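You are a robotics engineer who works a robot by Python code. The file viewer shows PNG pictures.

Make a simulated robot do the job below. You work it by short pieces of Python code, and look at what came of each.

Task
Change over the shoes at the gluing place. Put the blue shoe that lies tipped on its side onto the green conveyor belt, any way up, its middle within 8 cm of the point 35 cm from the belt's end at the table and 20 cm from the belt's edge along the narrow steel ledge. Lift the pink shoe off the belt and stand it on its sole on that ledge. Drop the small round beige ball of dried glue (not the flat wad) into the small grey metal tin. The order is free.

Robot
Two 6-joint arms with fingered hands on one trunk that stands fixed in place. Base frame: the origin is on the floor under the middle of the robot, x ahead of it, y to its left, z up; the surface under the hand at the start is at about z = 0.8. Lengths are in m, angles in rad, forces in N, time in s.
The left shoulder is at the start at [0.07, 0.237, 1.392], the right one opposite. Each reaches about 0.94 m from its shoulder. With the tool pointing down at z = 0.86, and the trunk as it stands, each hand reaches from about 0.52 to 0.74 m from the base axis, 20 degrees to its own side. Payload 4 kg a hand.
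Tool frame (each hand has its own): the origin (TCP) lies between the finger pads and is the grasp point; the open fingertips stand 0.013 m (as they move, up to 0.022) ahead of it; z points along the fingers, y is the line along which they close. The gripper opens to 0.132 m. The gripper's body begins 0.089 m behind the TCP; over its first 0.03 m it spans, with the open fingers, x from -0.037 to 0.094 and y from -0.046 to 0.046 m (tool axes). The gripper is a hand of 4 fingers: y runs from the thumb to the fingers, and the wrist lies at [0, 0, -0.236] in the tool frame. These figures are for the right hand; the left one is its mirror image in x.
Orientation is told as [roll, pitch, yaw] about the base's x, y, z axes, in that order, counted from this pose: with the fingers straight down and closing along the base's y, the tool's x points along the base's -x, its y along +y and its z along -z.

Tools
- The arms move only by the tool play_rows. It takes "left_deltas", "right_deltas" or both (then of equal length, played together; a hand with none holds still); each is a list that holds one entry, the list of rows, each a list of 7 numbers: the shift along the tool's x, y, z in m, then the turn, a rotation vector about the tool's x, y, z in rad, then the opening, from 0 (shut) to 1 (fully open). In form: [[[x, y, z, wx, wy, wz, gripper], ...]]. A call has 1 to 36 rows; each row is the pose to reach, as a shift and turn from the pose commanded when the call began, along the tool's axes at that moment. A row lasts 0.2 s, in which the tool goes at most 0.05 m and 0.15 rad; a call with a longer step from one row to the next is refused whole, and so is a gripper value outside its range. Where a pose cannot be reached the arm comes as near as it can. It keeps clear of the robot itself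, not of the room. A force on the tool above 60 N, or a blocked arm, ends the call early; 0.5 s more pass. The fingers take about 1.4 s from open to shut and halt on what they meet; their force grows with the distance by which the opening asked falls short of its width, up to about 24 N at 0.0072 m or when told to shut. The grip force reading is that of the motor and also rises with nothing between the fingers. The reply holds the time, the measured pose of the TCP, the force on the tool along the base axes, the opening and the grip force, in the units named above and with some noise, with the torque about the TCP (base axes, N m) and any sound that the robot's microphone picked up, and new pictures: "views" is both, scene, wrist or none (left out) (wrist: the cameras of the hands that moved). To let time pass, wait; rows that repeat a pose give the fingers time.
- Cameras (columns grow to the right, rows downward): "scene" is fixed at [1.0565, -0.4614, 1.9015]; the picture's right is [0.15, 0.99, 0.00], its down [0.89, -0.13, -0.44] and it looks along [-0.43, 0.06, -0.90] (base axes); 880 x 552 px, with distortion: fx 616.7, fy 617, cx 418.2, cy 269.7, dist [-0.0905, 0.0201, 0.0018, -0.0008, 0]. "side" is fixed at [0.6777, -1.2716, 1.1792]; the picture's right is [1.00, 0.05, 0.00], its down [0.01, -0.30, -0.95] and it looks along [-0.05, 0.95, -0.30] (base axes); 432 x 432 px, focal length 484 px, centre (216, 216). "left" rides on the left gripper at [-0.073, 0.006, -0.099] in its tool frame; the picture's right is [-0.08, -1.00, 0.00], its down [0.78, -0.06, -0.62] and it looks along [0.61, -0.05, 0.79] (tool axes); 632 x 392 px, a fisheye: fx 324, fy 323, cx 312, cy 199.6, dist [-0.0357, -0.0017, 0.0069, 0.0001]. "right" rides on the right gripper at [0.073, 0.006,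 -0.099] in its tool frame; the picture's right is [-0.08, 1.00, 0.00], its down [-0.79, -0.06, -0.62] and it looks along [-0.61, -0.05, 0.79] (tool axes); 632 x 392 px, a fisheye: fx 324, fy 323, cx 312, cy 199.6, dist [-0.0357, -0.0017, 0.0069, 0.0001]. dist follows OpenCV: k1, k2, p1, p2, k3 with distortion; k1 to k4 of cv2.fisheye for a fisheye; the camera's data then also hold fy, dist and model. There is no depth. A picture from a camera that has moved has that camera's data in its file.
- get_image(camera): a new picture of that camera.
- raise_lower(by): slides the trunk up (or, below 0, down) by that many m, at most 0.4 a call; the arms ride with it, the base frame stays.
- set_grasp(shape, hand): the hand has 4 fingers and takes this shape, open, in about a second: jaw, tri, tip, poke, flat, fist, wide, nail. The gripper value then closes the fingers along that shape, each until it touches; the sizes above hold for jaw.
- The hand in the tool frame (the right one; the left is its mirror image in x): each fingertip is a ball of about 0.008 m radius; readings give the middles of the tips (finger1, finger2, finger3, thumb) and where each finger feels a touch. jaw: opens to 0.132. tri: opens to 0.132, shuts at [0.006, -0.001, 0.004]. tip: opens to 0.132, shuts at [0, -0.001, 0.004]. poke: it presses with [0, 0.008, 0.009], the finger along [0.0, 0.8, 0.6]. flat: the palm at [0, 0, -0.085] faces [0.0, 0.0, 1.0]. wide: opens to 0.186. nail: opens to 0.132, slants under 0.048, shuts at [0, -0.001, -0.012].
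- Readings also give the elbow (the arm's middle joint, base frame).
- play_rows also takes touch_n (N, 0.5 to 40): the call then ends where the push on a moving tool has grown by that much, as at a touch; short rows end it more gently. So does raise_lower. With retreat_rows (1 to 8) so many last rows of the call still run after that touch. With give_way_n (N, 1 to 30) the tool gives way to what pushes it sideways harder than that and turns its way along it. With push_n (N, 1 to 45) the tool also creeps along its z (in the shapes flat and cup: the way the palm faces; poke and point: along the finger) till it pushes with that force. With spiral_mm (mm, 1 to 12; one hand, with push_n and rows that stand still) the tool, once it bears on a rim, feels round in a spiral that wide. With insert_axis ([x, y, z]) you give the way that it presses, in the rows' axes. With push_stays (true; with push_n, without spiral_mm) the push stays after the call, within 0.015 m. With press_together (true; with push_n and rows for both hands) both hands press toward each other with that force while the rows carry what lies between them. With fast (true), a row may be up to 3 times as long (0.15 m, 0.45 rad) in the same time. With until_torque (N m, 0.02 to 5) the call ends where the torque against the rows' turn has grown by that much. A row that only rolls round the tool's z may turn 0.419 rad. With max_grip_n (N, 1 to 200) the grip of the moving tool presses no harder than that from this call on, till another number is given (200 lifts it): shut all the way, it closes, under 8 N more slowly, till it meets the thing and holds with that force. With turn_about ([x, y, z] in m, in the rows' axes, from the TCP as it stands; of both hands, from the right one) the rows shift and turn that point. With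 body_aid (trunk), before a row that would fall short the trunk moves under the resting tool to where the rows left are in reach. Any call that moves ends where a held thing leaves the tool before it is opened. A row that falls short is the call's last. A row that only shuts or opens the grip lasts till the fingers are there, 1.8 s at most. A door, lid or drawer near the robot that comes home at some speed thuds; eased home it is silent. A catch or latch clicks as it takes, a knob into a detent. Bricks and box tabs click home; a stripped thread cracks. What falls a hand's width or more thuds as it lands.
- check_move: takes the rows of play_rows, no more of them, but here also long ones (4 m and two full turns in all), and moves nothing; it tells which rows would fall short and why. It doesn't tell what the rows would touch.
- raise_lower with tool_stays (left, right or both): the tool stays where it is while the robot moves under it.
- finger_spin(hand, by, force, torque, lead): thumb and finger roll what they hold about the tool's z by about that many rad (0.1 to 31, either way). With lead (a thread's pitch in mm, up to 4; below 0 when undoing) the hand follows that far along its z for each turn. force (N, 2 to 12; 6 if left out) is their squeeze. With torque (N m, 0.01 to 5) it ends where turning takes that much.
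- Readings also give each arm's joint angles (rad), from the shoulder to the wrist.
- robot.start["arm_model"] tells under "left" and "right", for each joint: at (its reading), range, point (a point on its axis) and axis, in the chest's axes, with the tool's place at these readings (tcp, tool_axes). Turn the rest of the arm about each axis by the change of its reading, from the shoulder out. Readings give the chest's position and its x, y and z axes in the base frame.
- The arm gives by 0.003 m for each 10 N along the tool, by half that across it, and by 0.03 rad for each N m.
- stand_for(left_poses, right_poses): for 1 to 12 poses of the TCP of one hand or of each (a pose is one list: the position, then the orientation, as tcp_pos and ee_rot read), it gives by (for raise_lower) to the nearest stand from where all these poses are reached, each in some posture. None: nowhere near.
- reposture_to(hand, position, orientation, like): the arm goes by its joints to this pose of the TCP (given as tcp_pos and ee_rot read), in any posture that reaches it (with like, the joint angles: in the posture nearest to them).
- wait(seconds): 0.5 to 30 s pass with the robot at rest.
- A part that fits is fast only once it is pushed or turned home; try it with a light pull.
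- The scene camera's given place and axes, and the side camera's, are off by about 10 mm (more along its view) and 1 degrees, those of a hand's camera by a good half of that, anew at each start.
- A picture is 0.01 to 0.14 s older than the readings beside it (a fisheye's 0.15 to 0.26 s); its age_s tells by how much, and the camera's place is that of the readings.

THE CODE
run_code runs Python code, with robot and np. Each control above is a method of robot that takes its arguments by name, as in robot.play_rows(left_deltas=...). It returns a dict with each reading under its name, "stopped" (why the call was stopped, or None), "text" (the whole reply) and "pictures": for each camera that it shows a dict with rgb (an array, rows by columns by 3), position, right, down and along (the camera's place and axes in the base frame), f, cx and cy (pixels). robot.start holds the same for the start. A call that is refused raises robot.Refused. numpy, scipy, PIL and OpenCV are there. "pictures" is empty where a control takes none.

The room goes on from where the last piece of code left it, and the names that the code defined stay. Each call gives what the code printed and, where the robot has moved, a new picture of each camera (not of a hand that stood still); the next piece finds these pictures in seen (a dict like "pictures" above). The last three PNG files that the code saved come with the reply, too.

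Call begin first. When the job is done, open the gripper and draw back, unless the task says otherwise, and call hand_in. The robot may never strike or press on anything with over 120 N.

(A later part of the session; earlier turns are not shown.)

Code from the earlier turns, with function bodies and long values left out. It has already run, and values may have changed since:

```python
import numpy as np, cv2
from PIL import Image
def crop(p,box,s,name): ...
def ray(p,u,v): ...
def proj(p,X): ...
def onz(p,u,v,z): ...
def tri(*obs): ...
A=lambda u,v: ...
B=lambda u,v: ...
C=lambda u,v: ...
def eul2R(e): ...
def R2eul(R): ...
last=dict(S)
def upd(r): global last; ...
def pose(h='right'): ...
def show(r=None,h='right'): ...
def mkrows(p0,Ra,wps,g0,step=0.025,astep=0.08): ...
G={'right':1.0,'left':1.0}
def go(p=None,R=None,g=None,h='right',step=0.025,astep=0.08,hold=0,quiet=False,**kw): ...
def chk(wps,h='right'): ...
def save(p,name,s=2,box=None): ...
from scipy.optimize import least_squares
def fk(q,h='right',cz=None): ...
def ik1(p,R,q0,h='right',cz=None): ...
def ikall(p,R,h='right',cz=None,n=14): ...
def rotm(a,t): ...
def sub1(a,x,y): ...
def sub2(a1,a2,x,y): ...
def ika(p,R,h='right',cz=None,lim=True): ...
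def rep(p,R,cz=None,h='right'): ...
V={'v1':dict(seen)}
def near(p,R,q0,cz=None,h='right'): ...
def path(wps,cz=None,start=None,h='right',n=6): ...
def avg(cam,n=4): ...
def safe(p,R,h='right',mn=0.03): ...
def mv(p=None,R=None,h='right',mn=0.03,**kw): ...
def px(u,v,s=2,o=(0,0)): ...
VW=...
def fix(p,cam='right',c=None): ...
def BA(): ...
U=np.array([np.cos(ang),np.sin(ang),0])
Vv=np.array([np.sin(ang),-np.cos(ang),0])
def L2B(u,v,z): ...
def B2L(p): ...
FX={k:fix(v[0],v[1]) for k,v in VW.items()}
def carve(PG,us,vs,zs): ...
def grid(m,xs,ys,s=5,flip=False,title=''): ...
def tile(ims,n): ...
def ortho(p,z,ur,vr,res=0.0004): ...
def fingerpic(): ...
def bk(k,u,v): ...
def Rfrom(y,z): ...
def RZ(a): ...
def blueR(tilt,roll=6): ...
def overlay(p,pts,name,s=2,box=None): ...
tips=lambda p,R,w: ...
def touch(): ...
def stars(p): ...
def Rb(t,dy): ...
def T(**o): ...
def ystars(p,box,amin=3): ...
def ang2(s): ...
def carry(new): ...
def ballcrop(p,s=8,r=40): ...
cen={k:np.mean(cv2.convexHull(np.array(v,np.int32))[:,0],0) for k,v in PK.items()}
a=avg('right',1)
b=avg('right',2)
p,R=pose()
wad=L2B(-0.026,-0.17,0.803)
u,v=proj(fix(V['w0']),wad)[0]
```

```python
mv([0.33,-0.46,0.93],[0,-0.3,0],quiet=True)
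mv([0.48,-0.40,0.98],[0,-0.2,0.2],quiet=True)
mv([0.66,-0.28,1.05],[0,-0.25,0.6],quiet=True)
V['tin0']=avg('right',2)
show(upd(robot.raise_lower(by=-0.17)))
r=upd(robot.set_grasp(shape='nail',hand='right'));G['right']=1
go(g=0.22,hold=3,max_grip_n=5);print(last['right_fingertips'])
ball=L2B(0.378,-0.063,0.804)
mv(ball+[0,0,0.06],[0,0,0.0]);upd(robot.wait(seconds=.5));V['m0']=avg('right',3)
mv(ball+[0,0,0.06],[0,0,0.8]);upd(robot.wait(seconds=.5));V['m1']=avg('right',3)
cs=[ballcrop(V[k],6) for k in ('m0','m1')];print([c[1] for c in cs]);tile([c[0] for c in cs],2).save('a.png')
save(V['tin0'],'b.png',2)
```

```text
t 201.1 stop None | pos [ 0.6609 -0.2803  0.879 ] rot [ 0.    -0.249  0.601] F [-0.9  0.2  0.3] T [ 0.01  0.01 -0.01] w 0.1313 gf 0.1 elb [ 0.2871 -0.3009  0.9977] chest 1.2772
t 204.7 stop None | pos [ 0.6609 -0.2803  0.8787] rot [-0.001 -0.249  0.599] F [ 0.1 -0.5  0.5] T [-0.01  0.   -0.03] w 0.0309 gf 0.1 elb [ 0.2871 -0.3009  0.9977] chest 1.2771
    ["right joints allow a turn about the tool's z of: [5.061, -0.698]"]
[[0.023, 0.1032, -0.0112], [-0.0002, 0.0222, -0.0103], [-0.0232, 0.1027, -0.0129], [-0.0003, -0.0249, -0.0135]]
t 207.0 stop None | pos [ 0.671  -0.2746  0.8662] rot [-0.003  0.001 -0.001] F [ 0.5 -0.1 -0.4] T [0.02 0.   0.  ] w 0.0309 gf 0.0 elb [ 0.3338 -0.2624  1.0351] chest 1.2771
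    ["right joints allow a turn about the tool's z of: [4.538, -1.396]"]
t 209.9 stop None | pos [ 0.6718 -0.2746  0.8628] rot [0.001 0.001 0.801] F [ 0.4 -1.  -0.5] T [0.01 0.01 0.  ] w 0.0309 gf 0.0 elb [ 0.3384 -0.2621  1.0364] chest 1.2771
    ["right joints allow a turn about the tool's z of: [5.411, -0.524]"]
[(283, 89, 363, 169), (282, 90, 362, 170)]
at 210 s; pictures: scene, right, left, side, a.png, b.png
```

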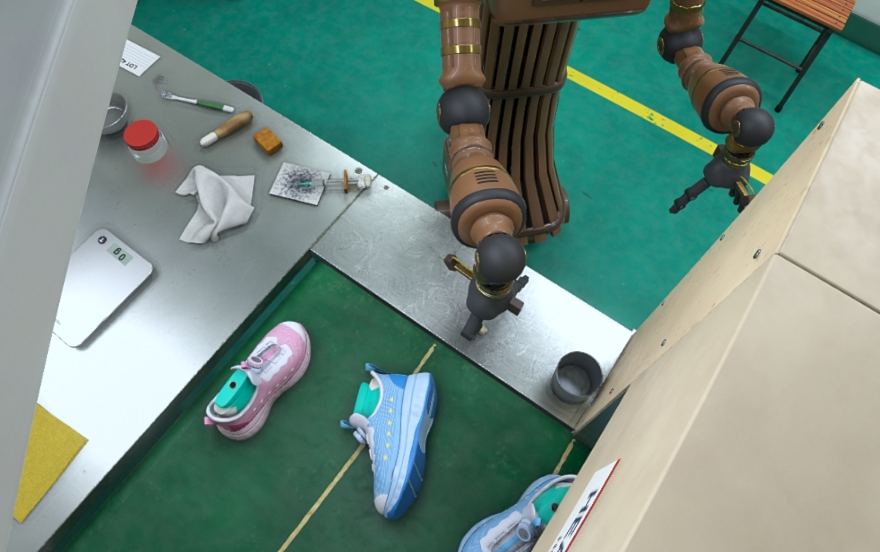

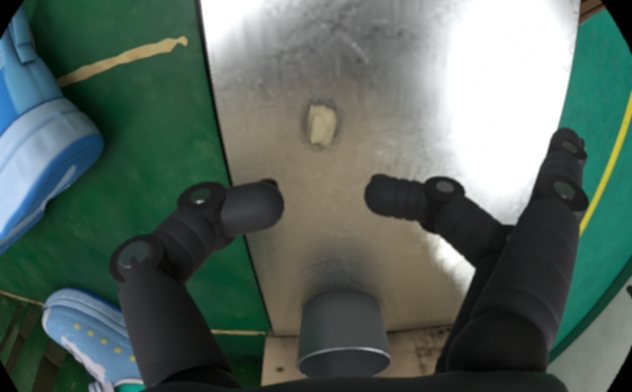

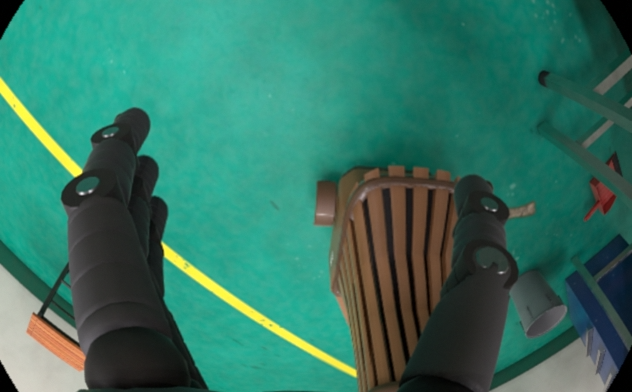

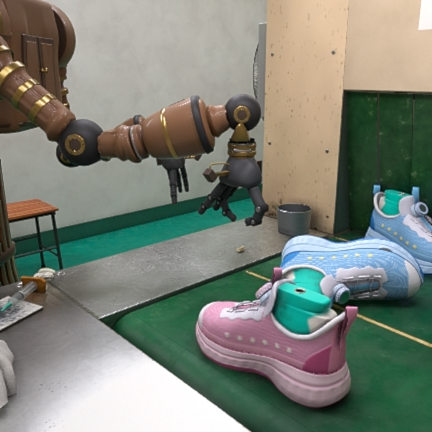

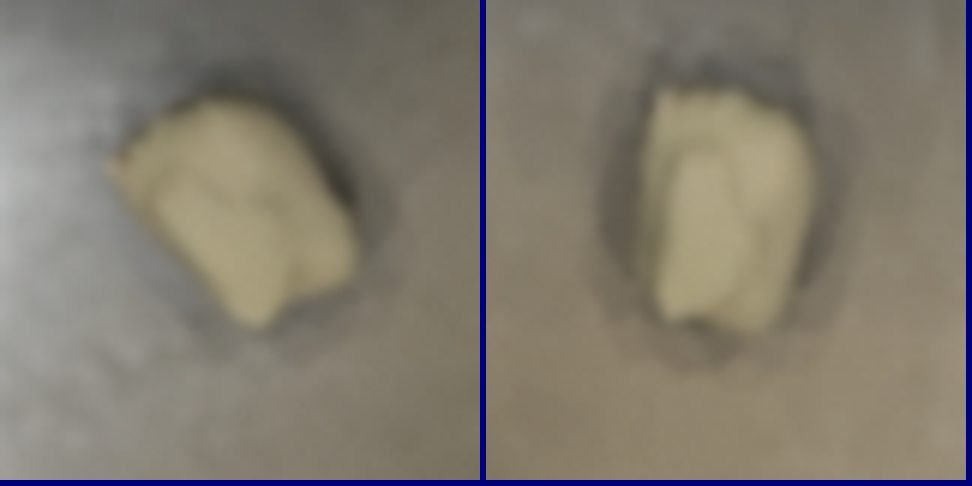

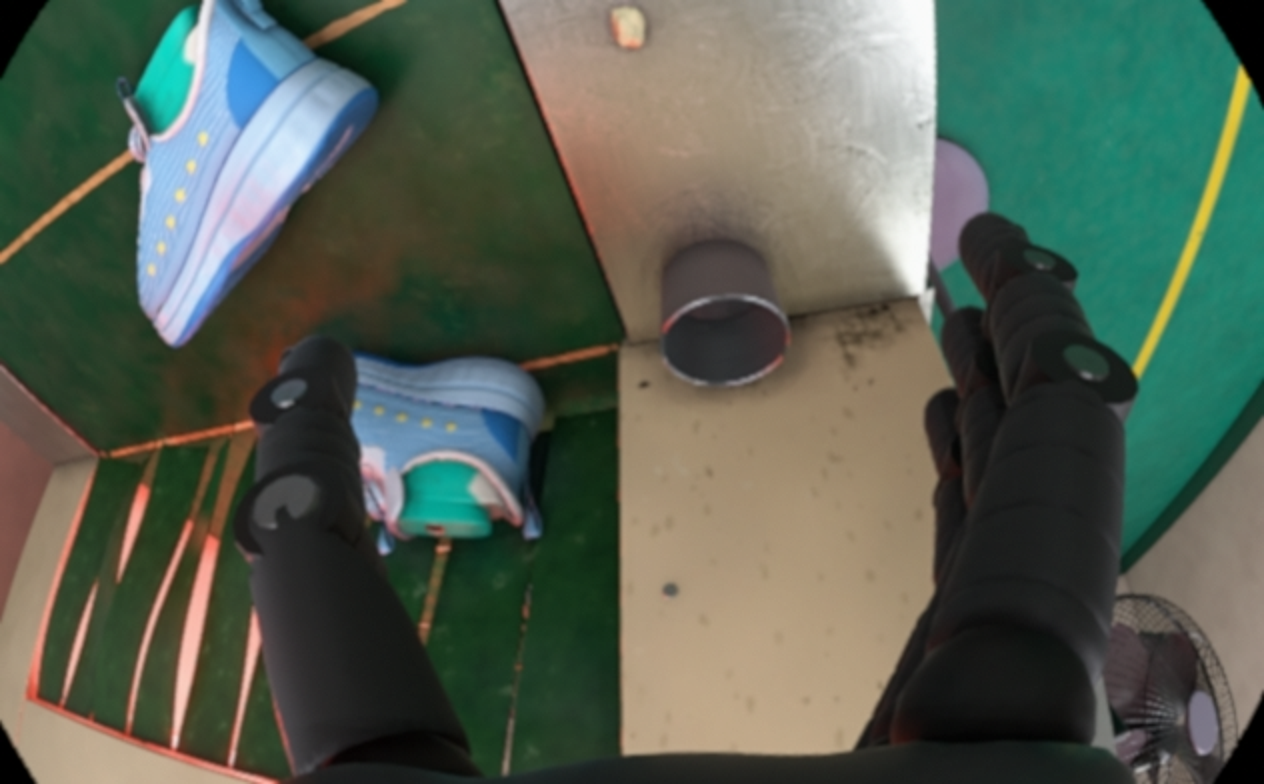

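```python
for k,c in zip(('m0','m1'),cs): VW[k]=(V[k],'right',6,c[1][:2]);FX[k]=fix(V[k])
a=B2L(onz(*bk('m0',238,203),0.797));b=B2L(onz(*bk('m1',241,208),0.797));print(a,b,T(m0=(238,203),m1=(241,208)))
print('true-z', B2L(onz(*bk('m1',241,208),0.804)), 'before',B2L(onz(*bk('k2',*cen['k2']),0.797)))
c=(a+b)/2;Rk=eul2R([0,0,0.66]);pk=L2B(c[0],c[1],0.82)+0.0013*Rk[:,1]
mv(pk,Rk,step=0.008,hold=2);
mv(np.r_[pk[:2],0.805],Rk,step=0.003,touch_n=2);touch();print(B2L(pose()[0]),c)
upd(robot.wait(seconds=.5))
save(avg('right',2),'a.png',4,(200,100,450,280))
```

```text
[ 0.3766 -0.0636  0.797 ] [ 0.3775 -0.0627  0.797 ] (array([ 0.3775, -0.0629,  0.7957]), [0.0006, 0.0006])
true-z [ 0.3744 -0.0627  0.804 ] before [ 0.378  -0.0116  0.797 ]
t 212.1 stop None | pos [ 0.671  -0.273   0.8203] rot [-0.001  0.002  0.66 ] F [ 0.1  0.2 -0.1] T [ 0.04 -0.01  0.01] w 0.0309 gf 0.0 elb [ 0.3312 -0.2591  1.0282] chest 1.2771
    ["right joints allow a turn about the tool's z of: [5.236, -0.698]"]
t 213.8 stop None | pos [ 0.6702 -0.2736  0.8055] rot [-0.001  0.002  0.662] F [-0.2  0.4  0.6] T [-0.03  0.02 -0.02] w 0.0309 gf 0.0 elb [ 0.3286 -0.2614  1.0276] chest 1.2771
    ["right joints allow a turn about the tool's z of: [5.236, -0.698]"]
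touch None | meanF [0.01, -0.15, -0.06]
[ 0.3772 -0.0648  0.8055] [ 0.3771 -0.0632  0.797 ]
at 214 s; pictures: scene, right, side, a.png
```

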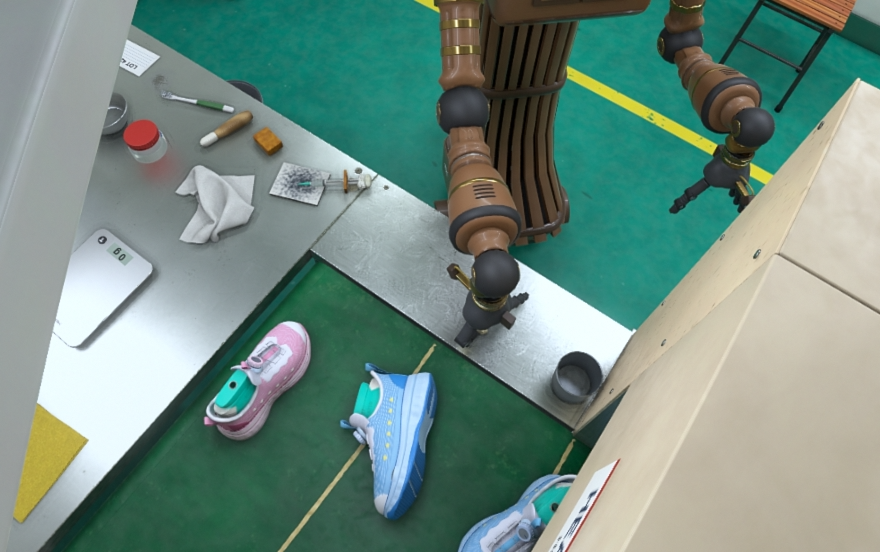

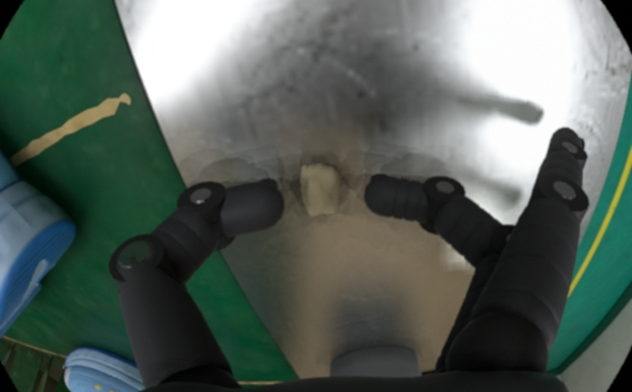

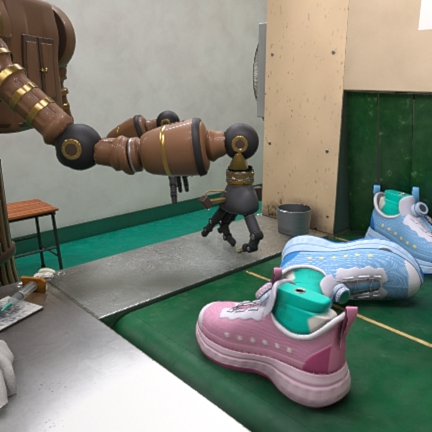

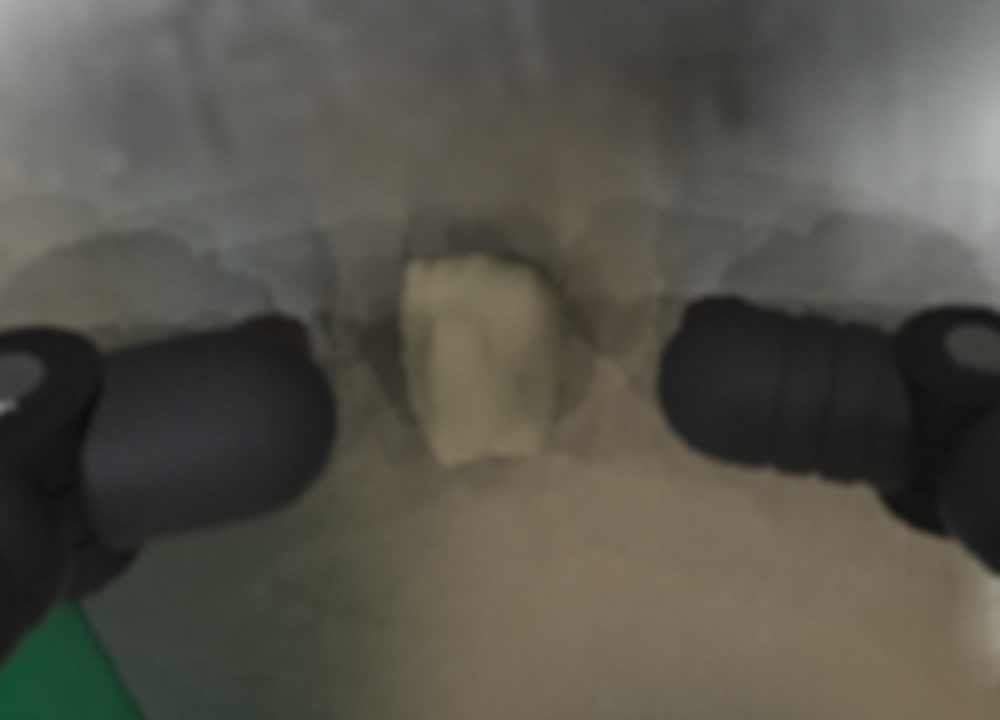

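```python
r=upd(robot.play_rows(right_deltas=[[[0,0,0,0,0,0,0.22]]*8],push_n=3));show(r);touch()
r=upd(robot.play_rows(right_deltas=[[[0,0,0,0,0,0,0.0]]*4],push_n=3,max_grip_n=5));G['right']=0;show(r);touch();print(r['right_fingertips'])
a=avg('right',2)
r=upd(robot.play_rows(right_deltas=[[[0,0,-z,0,0,0,0.0] for z in (0.006,0.012,0.016,0.016,0.016)]]));show(r);touch();print(r['right_fingertips'])
b=avg('right',2)
tile([Image.fromarray(x['rgb']).crop((250,130,400,250)).resize((750,600),Image.BICUBIC) for x in (a,b)],2).save('a.png')
```

```text
t 216.2 stop None | pos [ 0.6685 -0.275   0.7969] rot [-0.001  0.     0.662] F [-0.7 -0.3  3.2] T [ 0.01  0.03 -0.01] w 0.0309 gf 0.1 elb [ 0.3272 -0.2604  1.024 ] chest 1.2772
    ["right joints allow a turn about the tool's z of: [5.236, -0.698]"]
touch  [-, [-0.0012, 0.0182, -0.0032], -, [0.0006, -0.0244, -0.0036]] | meanF [0.02, 0.04, 0.47]
t 217.5 stop None | pos [ 0.6686 -0.2746  0.7969] rot [ 0.002 -0.004  0.66 ] F [-0.9  0.3  2.3] T [ 0.02  0.   -0.01] w 0.012 gf 5.4 elb [ 0.3251 -0.2611  1.0246] chest 1.2771
    ["right joints allow a turn about the tool's z of: [5.236, -0.698]"]
touch  [-, [-0.0002, 0.009, -0.0056], -, [0.0002, -0.0121, -0.0081]] | meanF [0.27, -0.4, 3.33]
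[[0.023, 0.1032, -0.0112], [-0.0001, 0.0119, -0.0114], [-0.0232, 0.1027, -0.0129], [-0.0003, -0.0169, -0.0128]]
t 219.0 stop None | pos [ 0.6689 -0.2753  0.8105] rot [ 0.002 -0.002  0.66 ] F [-0.2  0.9  0.6] T [-0.02  0.01 -0.02] w 0.0101 gf 4.8 elb [ 0.3262 -0.2622  1.0268] chest 1.2771
    ["right joints allow a turn about the tool's z of: [5.236, -0.698]"]
touch  [-, [0.0009, 0.0062, -0.004], -, [0.0005, -0.0094, -0.0104]] | meanF [-0.05, -0.42, 0.1]
[[0.0227, 0.0871, 0.0008], [-0.0003, 0.0115, -0.0109], [-0.023, 0.0884, -0.0018], [-0.0001, -0.0153, -0.0131]]
at 219 s; pictures: scene, right, side, a.png
```

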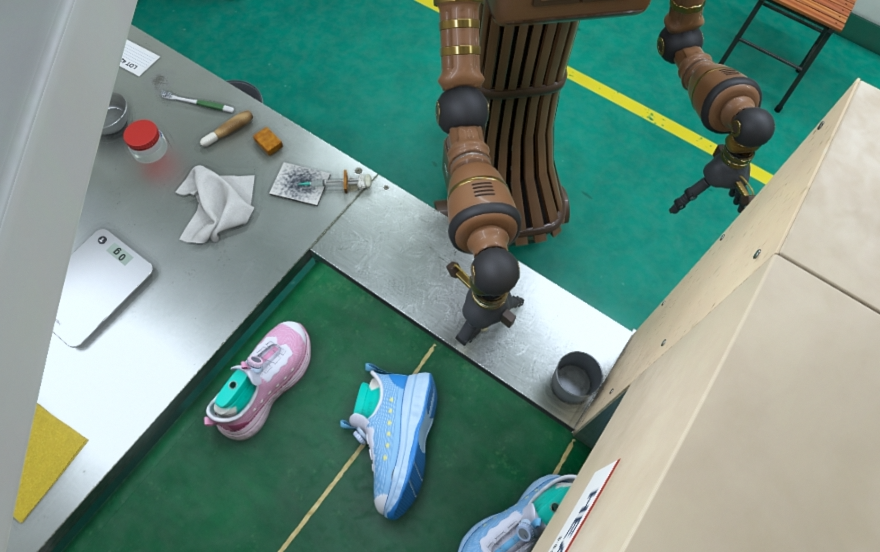

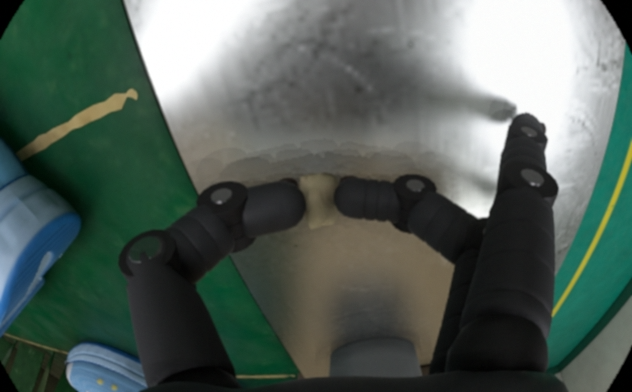

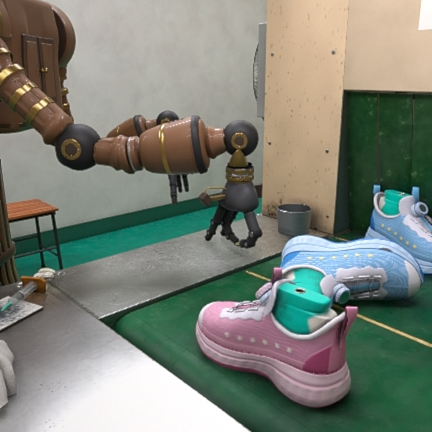

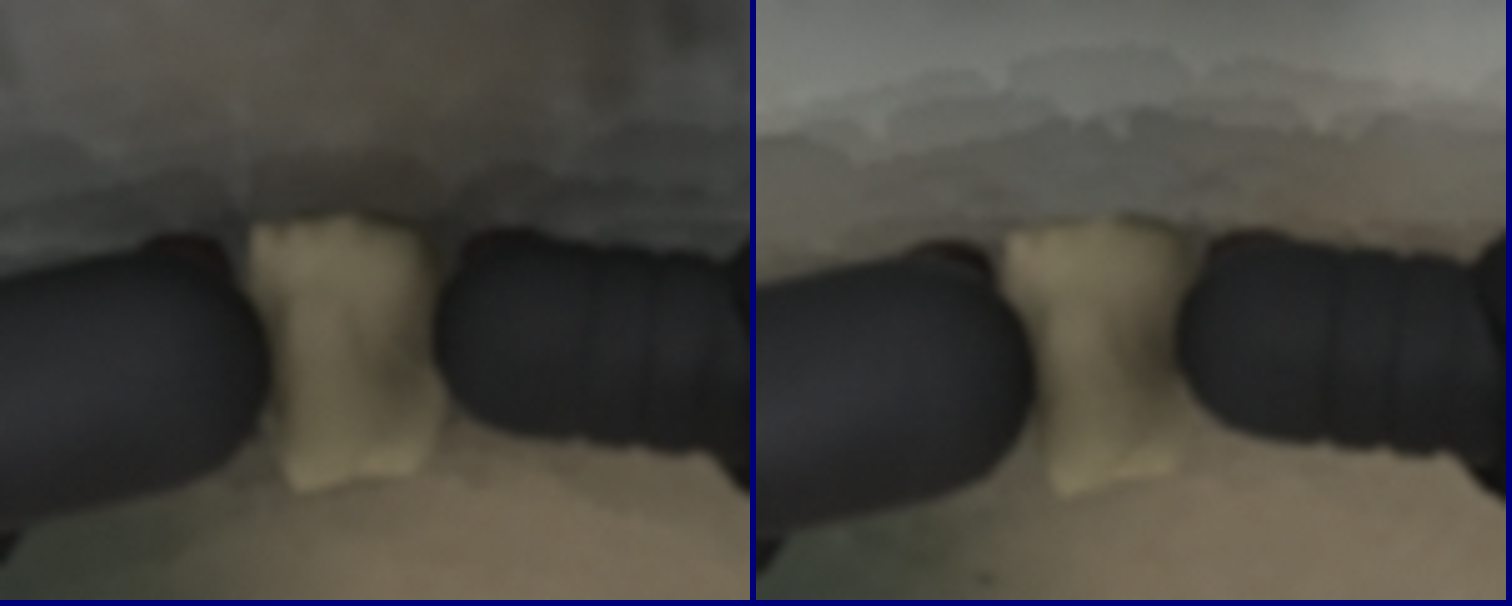

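```python
VW['tin0']=(V['tin0'],'right',2,(0,0));FX['tin0']=fix(V['tin0'])
RIM=dict(tin0=[(662,342),(675,315),(700,300),(735,296),(770,308),(789,335),(775,366),(745,383),(712,385),(678,370)],sc=[(919,730),(940,682),(985,663),(1030,680),(1057,735),(1035,785),(990,800),(940,780)],sd=[(832,173),(936,174),(884,161),(884,185)],m1=[(598,722),(640,700),(690,695),(740,700),(780,712)])
FX['m1f']=FX['m1'];VW['m1f']=(V['m1'],'right',2,(0,0));RIM['m1f']=RIM.pop('m1')
def f(x):
    th=np.linspace(0,2*np.pi,720);C=np.c_[x[0]+x[3]*np.cos(th),x[1]+x[3]*np.sin(th),np.full(720,x[2])];r=[]
    for k,l in RIM.items():
        uv=proj(FX[k],C)
        for q in l: r.append(np.linalg.norm(uv-np.array(bk(k,*q)[1:]),axis=1).min())
    return np.array(r)
s=least_squares(f,[0.805,-0.135,0.85,0.04],x_scale=.01,diff_step=1e-3,loss='soft_l1');print(s.x,B2L(s.x[:3]),s.fun.round(1))
tin=s.x[:3].copy()
print('wall',B2L(onz(*bk('tin0',915,298),0.793)),B2L(onz(*bk('tin0',625,343),0.793)))
Rt=eul2R([0,-0.38,0.72]);bt=np.array([0,-0.002,-0.009])
pt_=np.r_[tin[:2],tin[2]+0.03]-Rt@bt
path([(pose()[0]+[0,0,0.085],pose()[1]),(pt_+[0,0,0.015],Rt),(pt_,Rt)])
for t in ([-0.04,0,-0.1],[-0.06,0,-0.09],[-0.023,0.1,0],[-0.031,0.06,-0.04],[-0.05,0,-0.236]): print(t,B2L(pt_+Rt@np.array(t)))
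```

```text
[ 0.8021 -0.128   0.8515  0.0414] [ 0.5733 -0.076   0.8515] [1.4 0.1 0.3 0.4 1.2 0.  0.9 1.3 0.4 1.9 0.2 0.6 0.6 0.6 0.2 0.5 0.1 1.
 1.  0.5 0.1 1.1 1.1 1.9 0.6 1.3 0.3]
wall [ 0.6223 -0.2256  0.793 ] [ 0.6186 -0.0001  0.793 ]
[ 0.6689 -0.2753  0.8955] [ 0.   -0.    0.66] margins [0.25 0.21 0.17 0.14 0.1  0.07] q [ 0.76  0.08  0.    1.18  0.06 -1.94 -2.26] elb [ 0.34 -0.26  1.04]
[ 0.8033 -0.1243  0.8881] [-0.   -0.38  0.72] margins [0.15 0.24 0.33 0.36 0.34 0.32] q [ 1.05 -0.08  0.    0.56  0.19 -1.31 -2.25] elb [ 0.4  -0.21  1.13]
[ 0.8033 -0.1243  0.8731] [-0.   -0.38  0.72] margins [0.32 0.32 0.32 0.32 0.32 0.32] q [ 1.06 -0.08  0.    0.5   0.2  -1.26 -2.26] elb [ 0.4  -0.21  1.13]
[-0.04, 0, -0.1] [ 0.5768 -0.0778  0.9808]
[-0.06, 0, -0.09] [ 0.5991 -0.0765  0.979 ]
[-0.023, 0.1, 0] [ 0.6039 -0.1764  0.8817]
[-0.031, 0.06, -0.04] [ 0.5942 -0.1369  0.9218]
[-0.05, 0, -0.236] [ 0.5358 -0.0801  1.1108]
at 219 s; pictures: none, as the robot has not moved
```

```python
Rt=eul2R([0,-0.40,0.84]);tc=L2B(0.567,-0.076,0.885);pt_=tc-Rt@bt
p,R=pose()
mv(p+[0,0,0.04],R,step=0.008,quiet=True)
mv(L2B(0.44,-0.074,0.90),Rt,step=0.012,astep=0.04);touch()
mv(pt_+[0,0,0.012],Rt,step=0.006,touch_n=4);touch()
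upd(robot.wait(seconds=.5));print(B2L(pose()[0]))
a=fix(avg('right',2));p,R=pose();bp=p+R@bt
th=np.linspace(0,2*np.pi,24);overlay(a,np.r_[np.c_[tin[0]+.0414*np.cos(th),tin[1]+.0414*np.sin(th),np.full(24,tin[2])],[[bp[0],bp[1],z] for z in (bp[2],0.8515)]],'a.png')
```

```text
t 223.2 stop None | pos [ 0.7095 -0.2233  0.9014] rot [-0.002 -0.402  0.839] F [-0.9  0.  -0.1] T [-0.02  0.   -0.03] w 0.0094 gf 5.0 elb [ 0.3203 -0.2773  1.0211] chest 1.2771
    ["right joints allow a turn about the tool's z of: [5.236, -0.524]"]
touch  [-, [0.0019, 0.0063, -0.0039], -, [-0.0004, -0.0098, -0.0098]] | meanF [-0.05, -0.42, 0.1]
t 228.8 stop None | pos [ 0.7979 -0.1286  0.888 ] rot [-0.002 -0.401  0.838] F [-0.2  0.   0.5] T [ 0.01 -0.01 -0.01] w 0.0094 gf 5.4 elb [ 0.3923 -0.2173  1.1191] chest 1.2771
    ["right joints allow a turn about the tool's z of: [5.411, -0.524]"]
touch  [-, [0.0002, 0.006, -0.0037], -, [0.0004, -0.0099, -0.0103]] | meanF [-0.05, -0.42, 0.1]
[ 0.5698 -0.0787  0.8879]
at 229 s; pictures: scene, right, side, a.png
```

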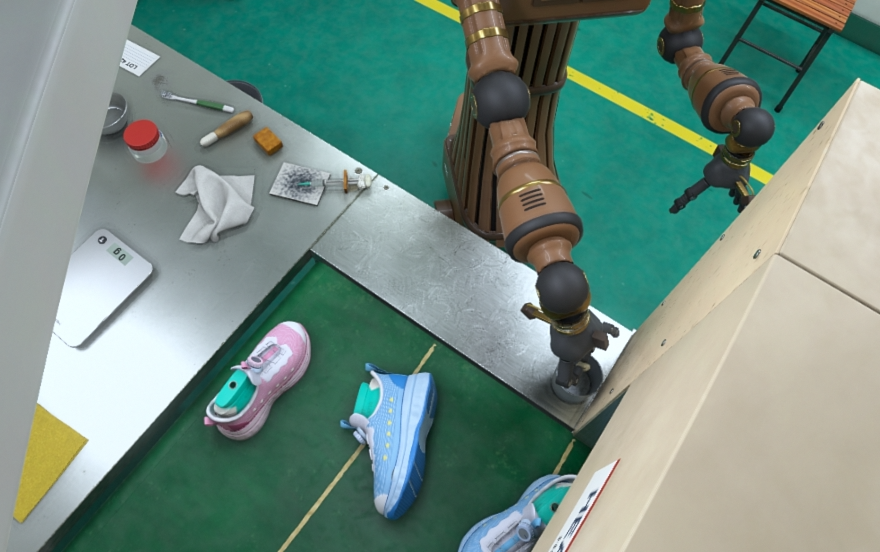

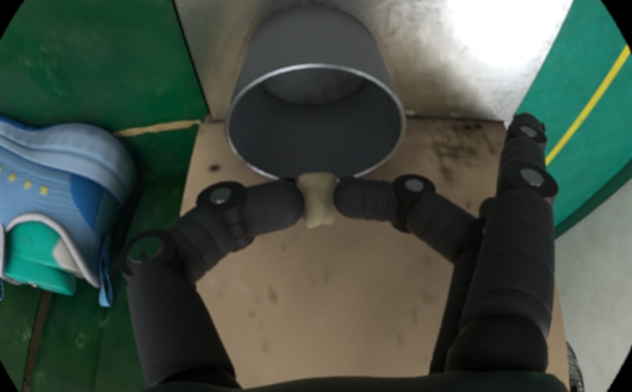

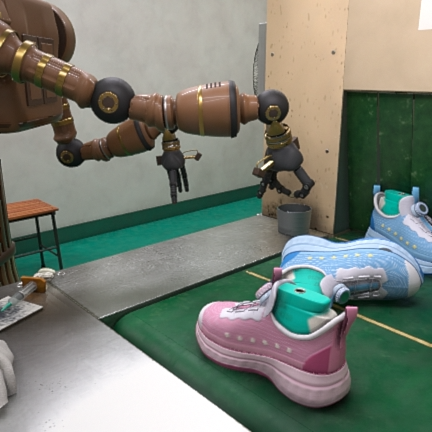

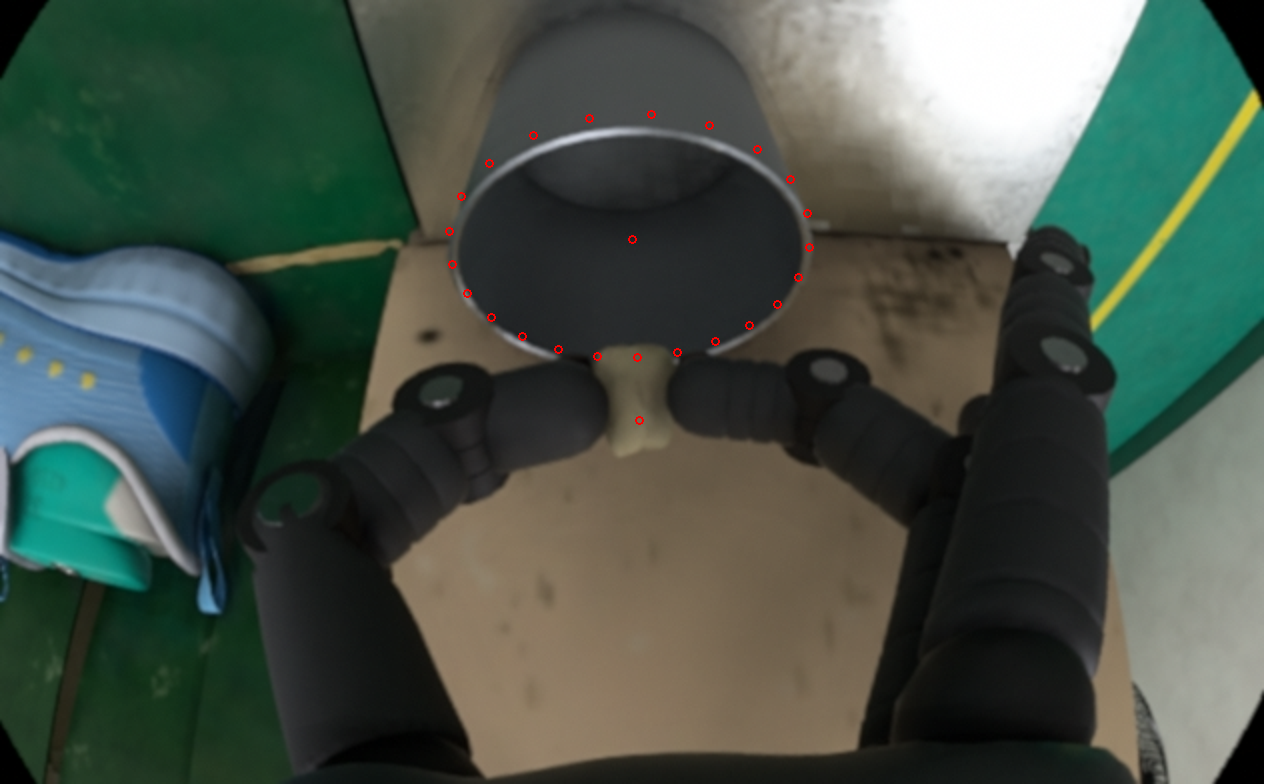

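```python
p,R=pose()
mv(p-[0,0,0.016],R,step=0.003,touch_n=2);touch()
r=upd(robot.play_rows(right_deltas=[[[0,0,0,0,0,0,g] for g in (0.1,0.16,0.22,0.26,0.26,0.26)]]));G['right']=0.26;show(r);touch()
p,R=pose()
mv(p+[0,0,0.05]-0.01*U,R,step=0.01,quiet=True)
mv(L2B(0.53,-0.076,1.0),[0,-0.3,0.8],g=0.3)
upd(robot.wait(seconds=.5))
save(avg('scene',4),'a.png',10,(535,335,620,420));save(avg('right',3),'b.png',2)
```

```text
t 230.8 stop None | pos [ 0.7977 -0.1283  0.8722] rot [-0.001 -0.404  0.839] F [-0.5 -0.5 -0.5] T [-0.03  0.   -0.03] w 0.0094 gf 4.8 elb [ 0.3963 -0.2162  1.1253] chest 1.2771
    ["right joints allow a turn about the tool's z of: [5.411, -0.524]"]
touch  [-, [-0.0005, 0.0058, -0.0044], -, [0.0004, -0.0104, -0.0102]] | meanF [0.52, 0.38, 0.03]
t 233.3 stop None | pos [ 0.7981 -0.1283  0.8717] rot [-0.001 -0.404  0.839] F [-0.3  0.1 -0.1] T [ 0.02 -0.03  0.04] w 0.0334 gf 0.1 elb [ 0.3939 -0.2176  1.1274] chest 1.2771
    ["right joints allow a turn about the tool's z of: [5.411, -0.524]"]
touch None | meanF [0.08, -0.18, -0.02]
t 236.2 stop None | pos [ 0.7719 -0.1568  1.0012] rot [ 0.006 -0.301  0.804] F [ 0.3  0.  -0.1] T [ 0.01  0.03 -0.02] w 0.0378 gf 0.0 elb [ 0.3967 -0.2192  1.1282] chest 1.2771
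    ["right joints allow a turn about the tool's z of: [5.236, -0.698]"]
at 237 s; pictures: scene, right, side, a.png, b.png
```

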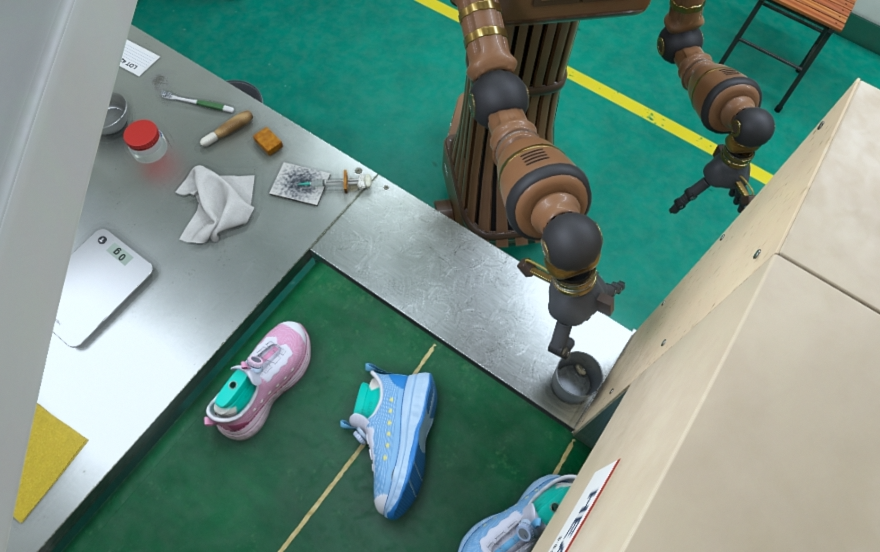

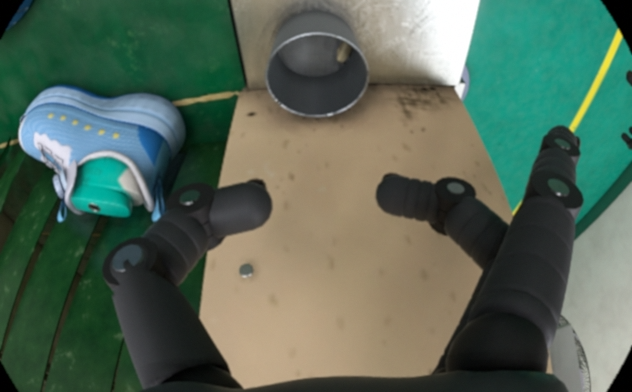

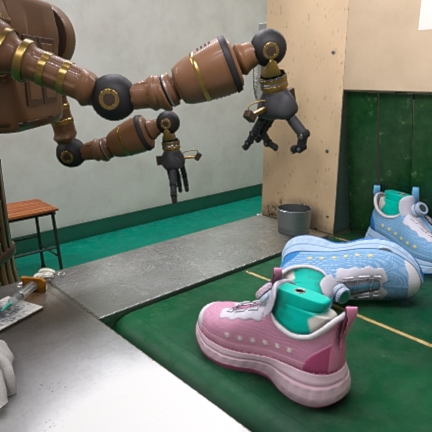

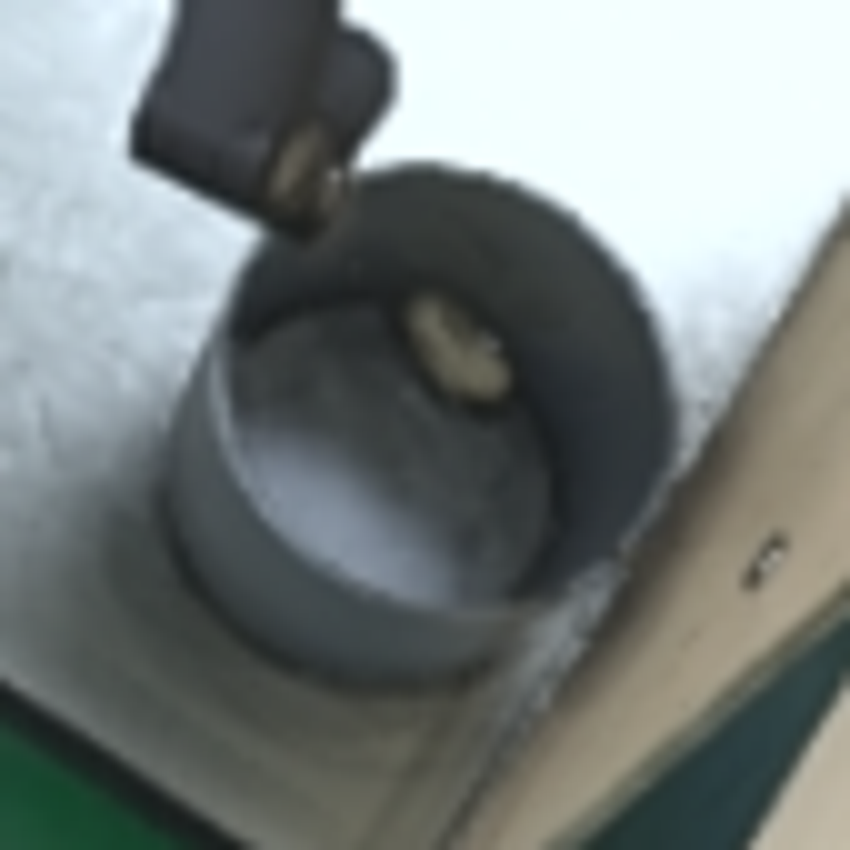

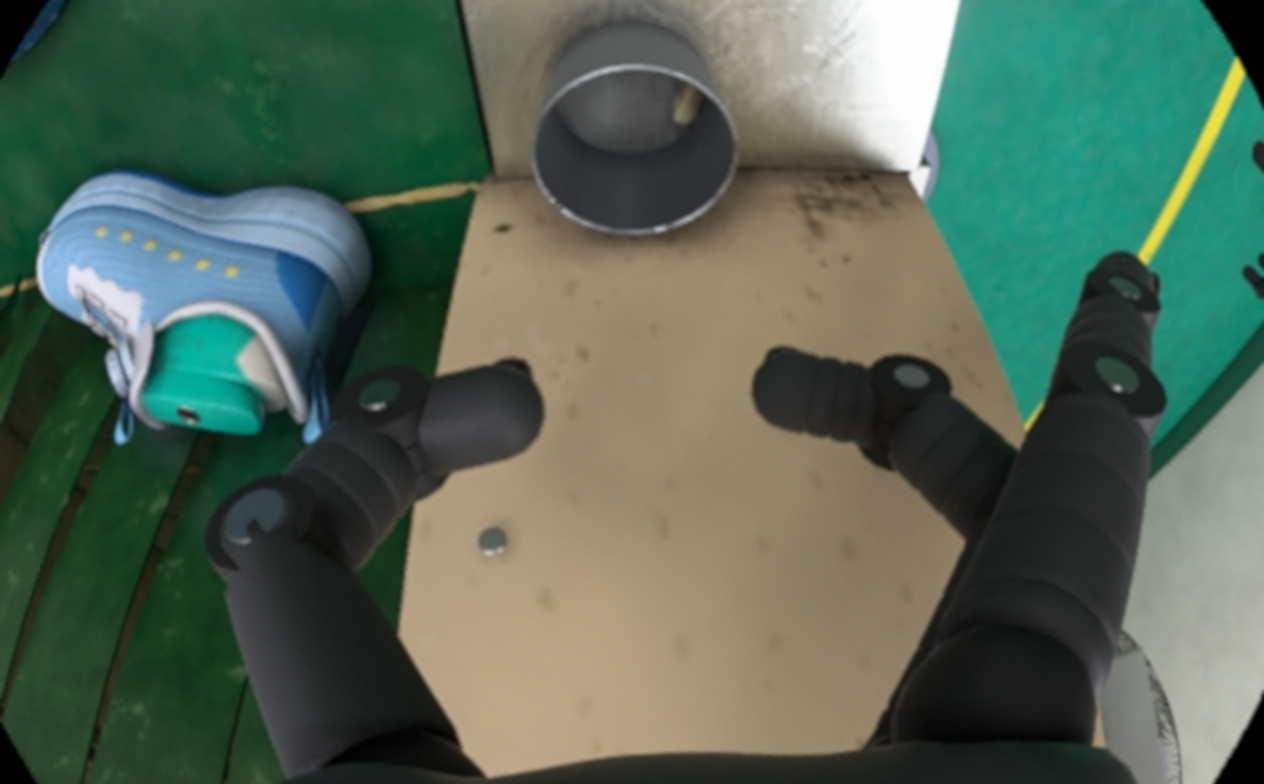

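```python
mv([0.70,-0.33,1.03],[0,-0.4,0.2],quiet=True)
r=upd(robot.set_grasp(shape='jaw',hand='right'));G['right']=1
mv([0.70,-0.58,1.08],[0,-0.55,-0.72],max_grip_n=200)
RK=eul2R([0,-0.55,-0.73]);pK=L2B(0.117,0.267,0.848)
for cz in (1.25,1.2,1.17,1.14):
    print(cz);path([(pK+[0,0,0.13],RK),(pK,RK)],cz=cz,start=(np.array([0.70,-0.58,1.08+cz-1.277]),RK))
```

```text
t 242.5 stop None | pos [ 0.6975 -0.5806  1.0791] rot [-0.004 -0.547 -0.722] F [ 0.1 -0.9  0.4] T [0.01 0.   0.02] w 0.1317 gf 0.0 elb [ 0.3198 -0.4339  1.1025] chest 1.2771
    ["right joints allow a turn about the tool's z of: [4.014, -1.745]"]
1.25
[ 0.7175 -0.6926  0.978 ] [ 0.   -0.55 -0.73] margins [0.36 0.42 0.48 0.55 0.62 0.7 ] q [ 0.99  0.64  0.    0.77  0.2  -1.31 -1.3 ] elb [ 0.33 -0.45  1.12]
[ 0.7175 -0.6926  0.848 ] [ 0.   -0.55 -0.73] margins [0.71 0.67 0.63 0.57 0.49 0.38] q [ 0.98  0.58  0.    0.41  0.18 -0.94 -1.32] elb [ 0.34 -0.43  1.11]
1.2
[ 0.7175 -0.6926  0.978 ] [ 0.   -0.55 -0.73] margins [0.35 0.39 0.44 0.49 0.55 0.61] q [ 1.06  0.65  0.    0.8   0.18 -1.4  -1.32] elb [ 0.33 -0.45  1.09]
[ 0.7175 -0.6926  0.848 ] [ 0.   -0.55 -0.73] margins [0.65 0.69 0.72 0.69 0.64 0.59] q [ 0.94  0.61  0.    0.63  0.2  -1.12 -1.3 ] elb [ 0.33 -0.44  1.05]
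1.17
[ 0.7175 -0.6926  0.978 ] [ 0.   -0.55 -0.73] margins [0.34 0.38 0.42 0.46 0.51 0.56] q [ 1.11  0.65  0.    0.81  0.16 -1.45 -1.33] elb [ 0.34 -0.45  1.07]
[ 0.7175 -0.6926  0.848 ] [ 0.   -0.55 -0.73] margins [0.59 0.63 0.67 0.71 0.7  0.66] q [ 0.95  0.62  0.    0.7   0.21 -1.2  -1.29] elb [ 0.33 -0.45  1.03]
1.14
[ 0.7175 -0.6926  0.978 ] [ 0.   -0.55 -0.73] margins [0.33 0.36 0.39 0.43 0.47 0.52] q [ 1.17  0.65  0.    0.8   0.14 -1.49 -1.35] elb [ 0.35 -0.45  1.06]
[ 0.7175 -0.6926  0.848 ] [ 0.   -0.55 -0.73] margins [0.55 0.58 0.62 0.66 0.7  0.71] q [ 0.97  0.63  0.    0.75  0.21 -1.26 -1.3 ] elb [ 0.33 -0.45  1.  ]
at 242 s; pictures: scene, right, side
```

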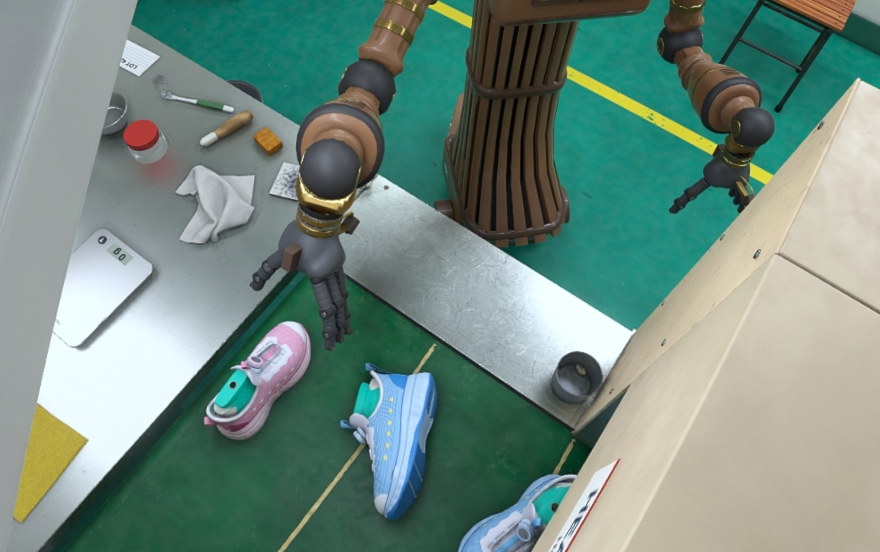

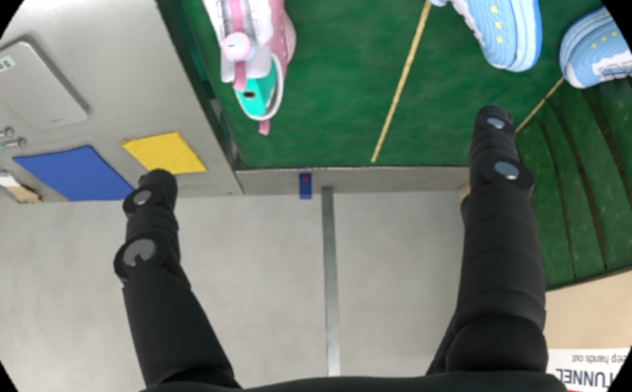

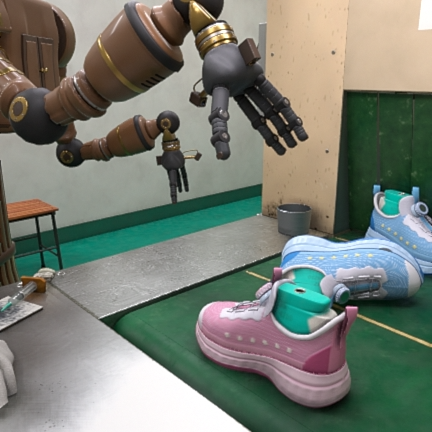

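```python
print(last['right_shape'],last['right_fingertips'])
go(g=0.6,hold=3,quiet=True);print(last['right_fingertips'])
go(g=1,hold=3,quiet=True);print(last['right_fingertips'])
show(upd(robot.raise_lower(by=-0.06)))
RK=eul2R([0,-0.50,-0.73])
path([(pK+[0,0,0.13],RK),(pK,RK)])
mv(pK+[0,0,0.12]-0.02*Vv,RK)
mv(pK+[0,0,0.05]-0.02*Vv,RK,step=0.008,touch_n=3)
upd(robot.wait(seconds=.5))
overlay(fix(avg('right',2)),tips(pK,RK,0.066),'a.png')
overlay(FX['sd'],tips(pK,RK,0.066),'b.png',6,(185,255,370,415))
```

```text
jaw [[0.0231, 0.0735, 0.0067], [0.0004, 0.0738, 0.0065], [-0.023, 0.0746, 0.0048], [-0.0004, -0.0766, 0.0031]]
[[0.0227, 0.0474, 0.0055], [-0.0002, 0.0467, 0.0051], [-0.0236, 0.0473, 0.0057], [-0.0003, -0.0481, 0.0032]]
[[0.0229, 0.0737, 0.0052], [0.0003, 0.0742, 0.0059], [-0.0227, 0.0737, 0.0057], [-0.0001, -0.0765, 0.0037]]
t 247.5 stop None | pos [ 0.6977 -0.5803  1.0218] rot [-0.006 -0.551 -0.72 ] F [-0.2  0.8 -0.3] T [-0.02  0.02  0.01] w 0.1322 gf 0.0 elb [ 0.3217 -0.4302  1.0455] chest 1.2165
[ 0.7175 -0.6926  0.978 ] [-0.   -0.5  -0.73] margins [0.34 0.39 0.44 0.49 0.55 0.63] q [ 1.1   0.63  0.    0.7   0.17 -1.38 -1.34] elb [ 0.34 -0.45  1.11]
[ 0.7175 -0.6926  0.848 ] [-0.   -0.5  -0.73] margins [0.65 0.62 0.59 0.54 0.48 0.39] q [ 1.04  0.59  0.    0.42  0.18 -1.06 -1.34] elb [ 0.34 -0.44  1.09]
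t 249.0 stop None | pos [ 0.7028 -0.6769  0.9667] rot [ 0.    -0.5   -0.731] F [-0.7 -0.2 -0.1] T [ 0.02 -0.03 -0.02] w 0.1322 gf 0.1 elb [ 0.3217 -0.4547  1.0811] chest 1.2165
    ["right joints allow a turn about the tool's z of: [4.189, -1.571]"]
t 252.8 stop None | pos [ 0.7052 -0.6784  0.8993] rot [-0.002 -0.502 -0.731] F [-0.3 -0.7 -0.1] T [ 0.01 -0.01  0.03] w 0.1322 gf 0.0 elb [ 0.3179 -0.4483  1.0627] chest 1.2165
    ["right joints allow a turn about the tool's z of: [4.189, -1.745]"]
at 253 s; pictures: scene, right, left, side, a.png, b.png
```

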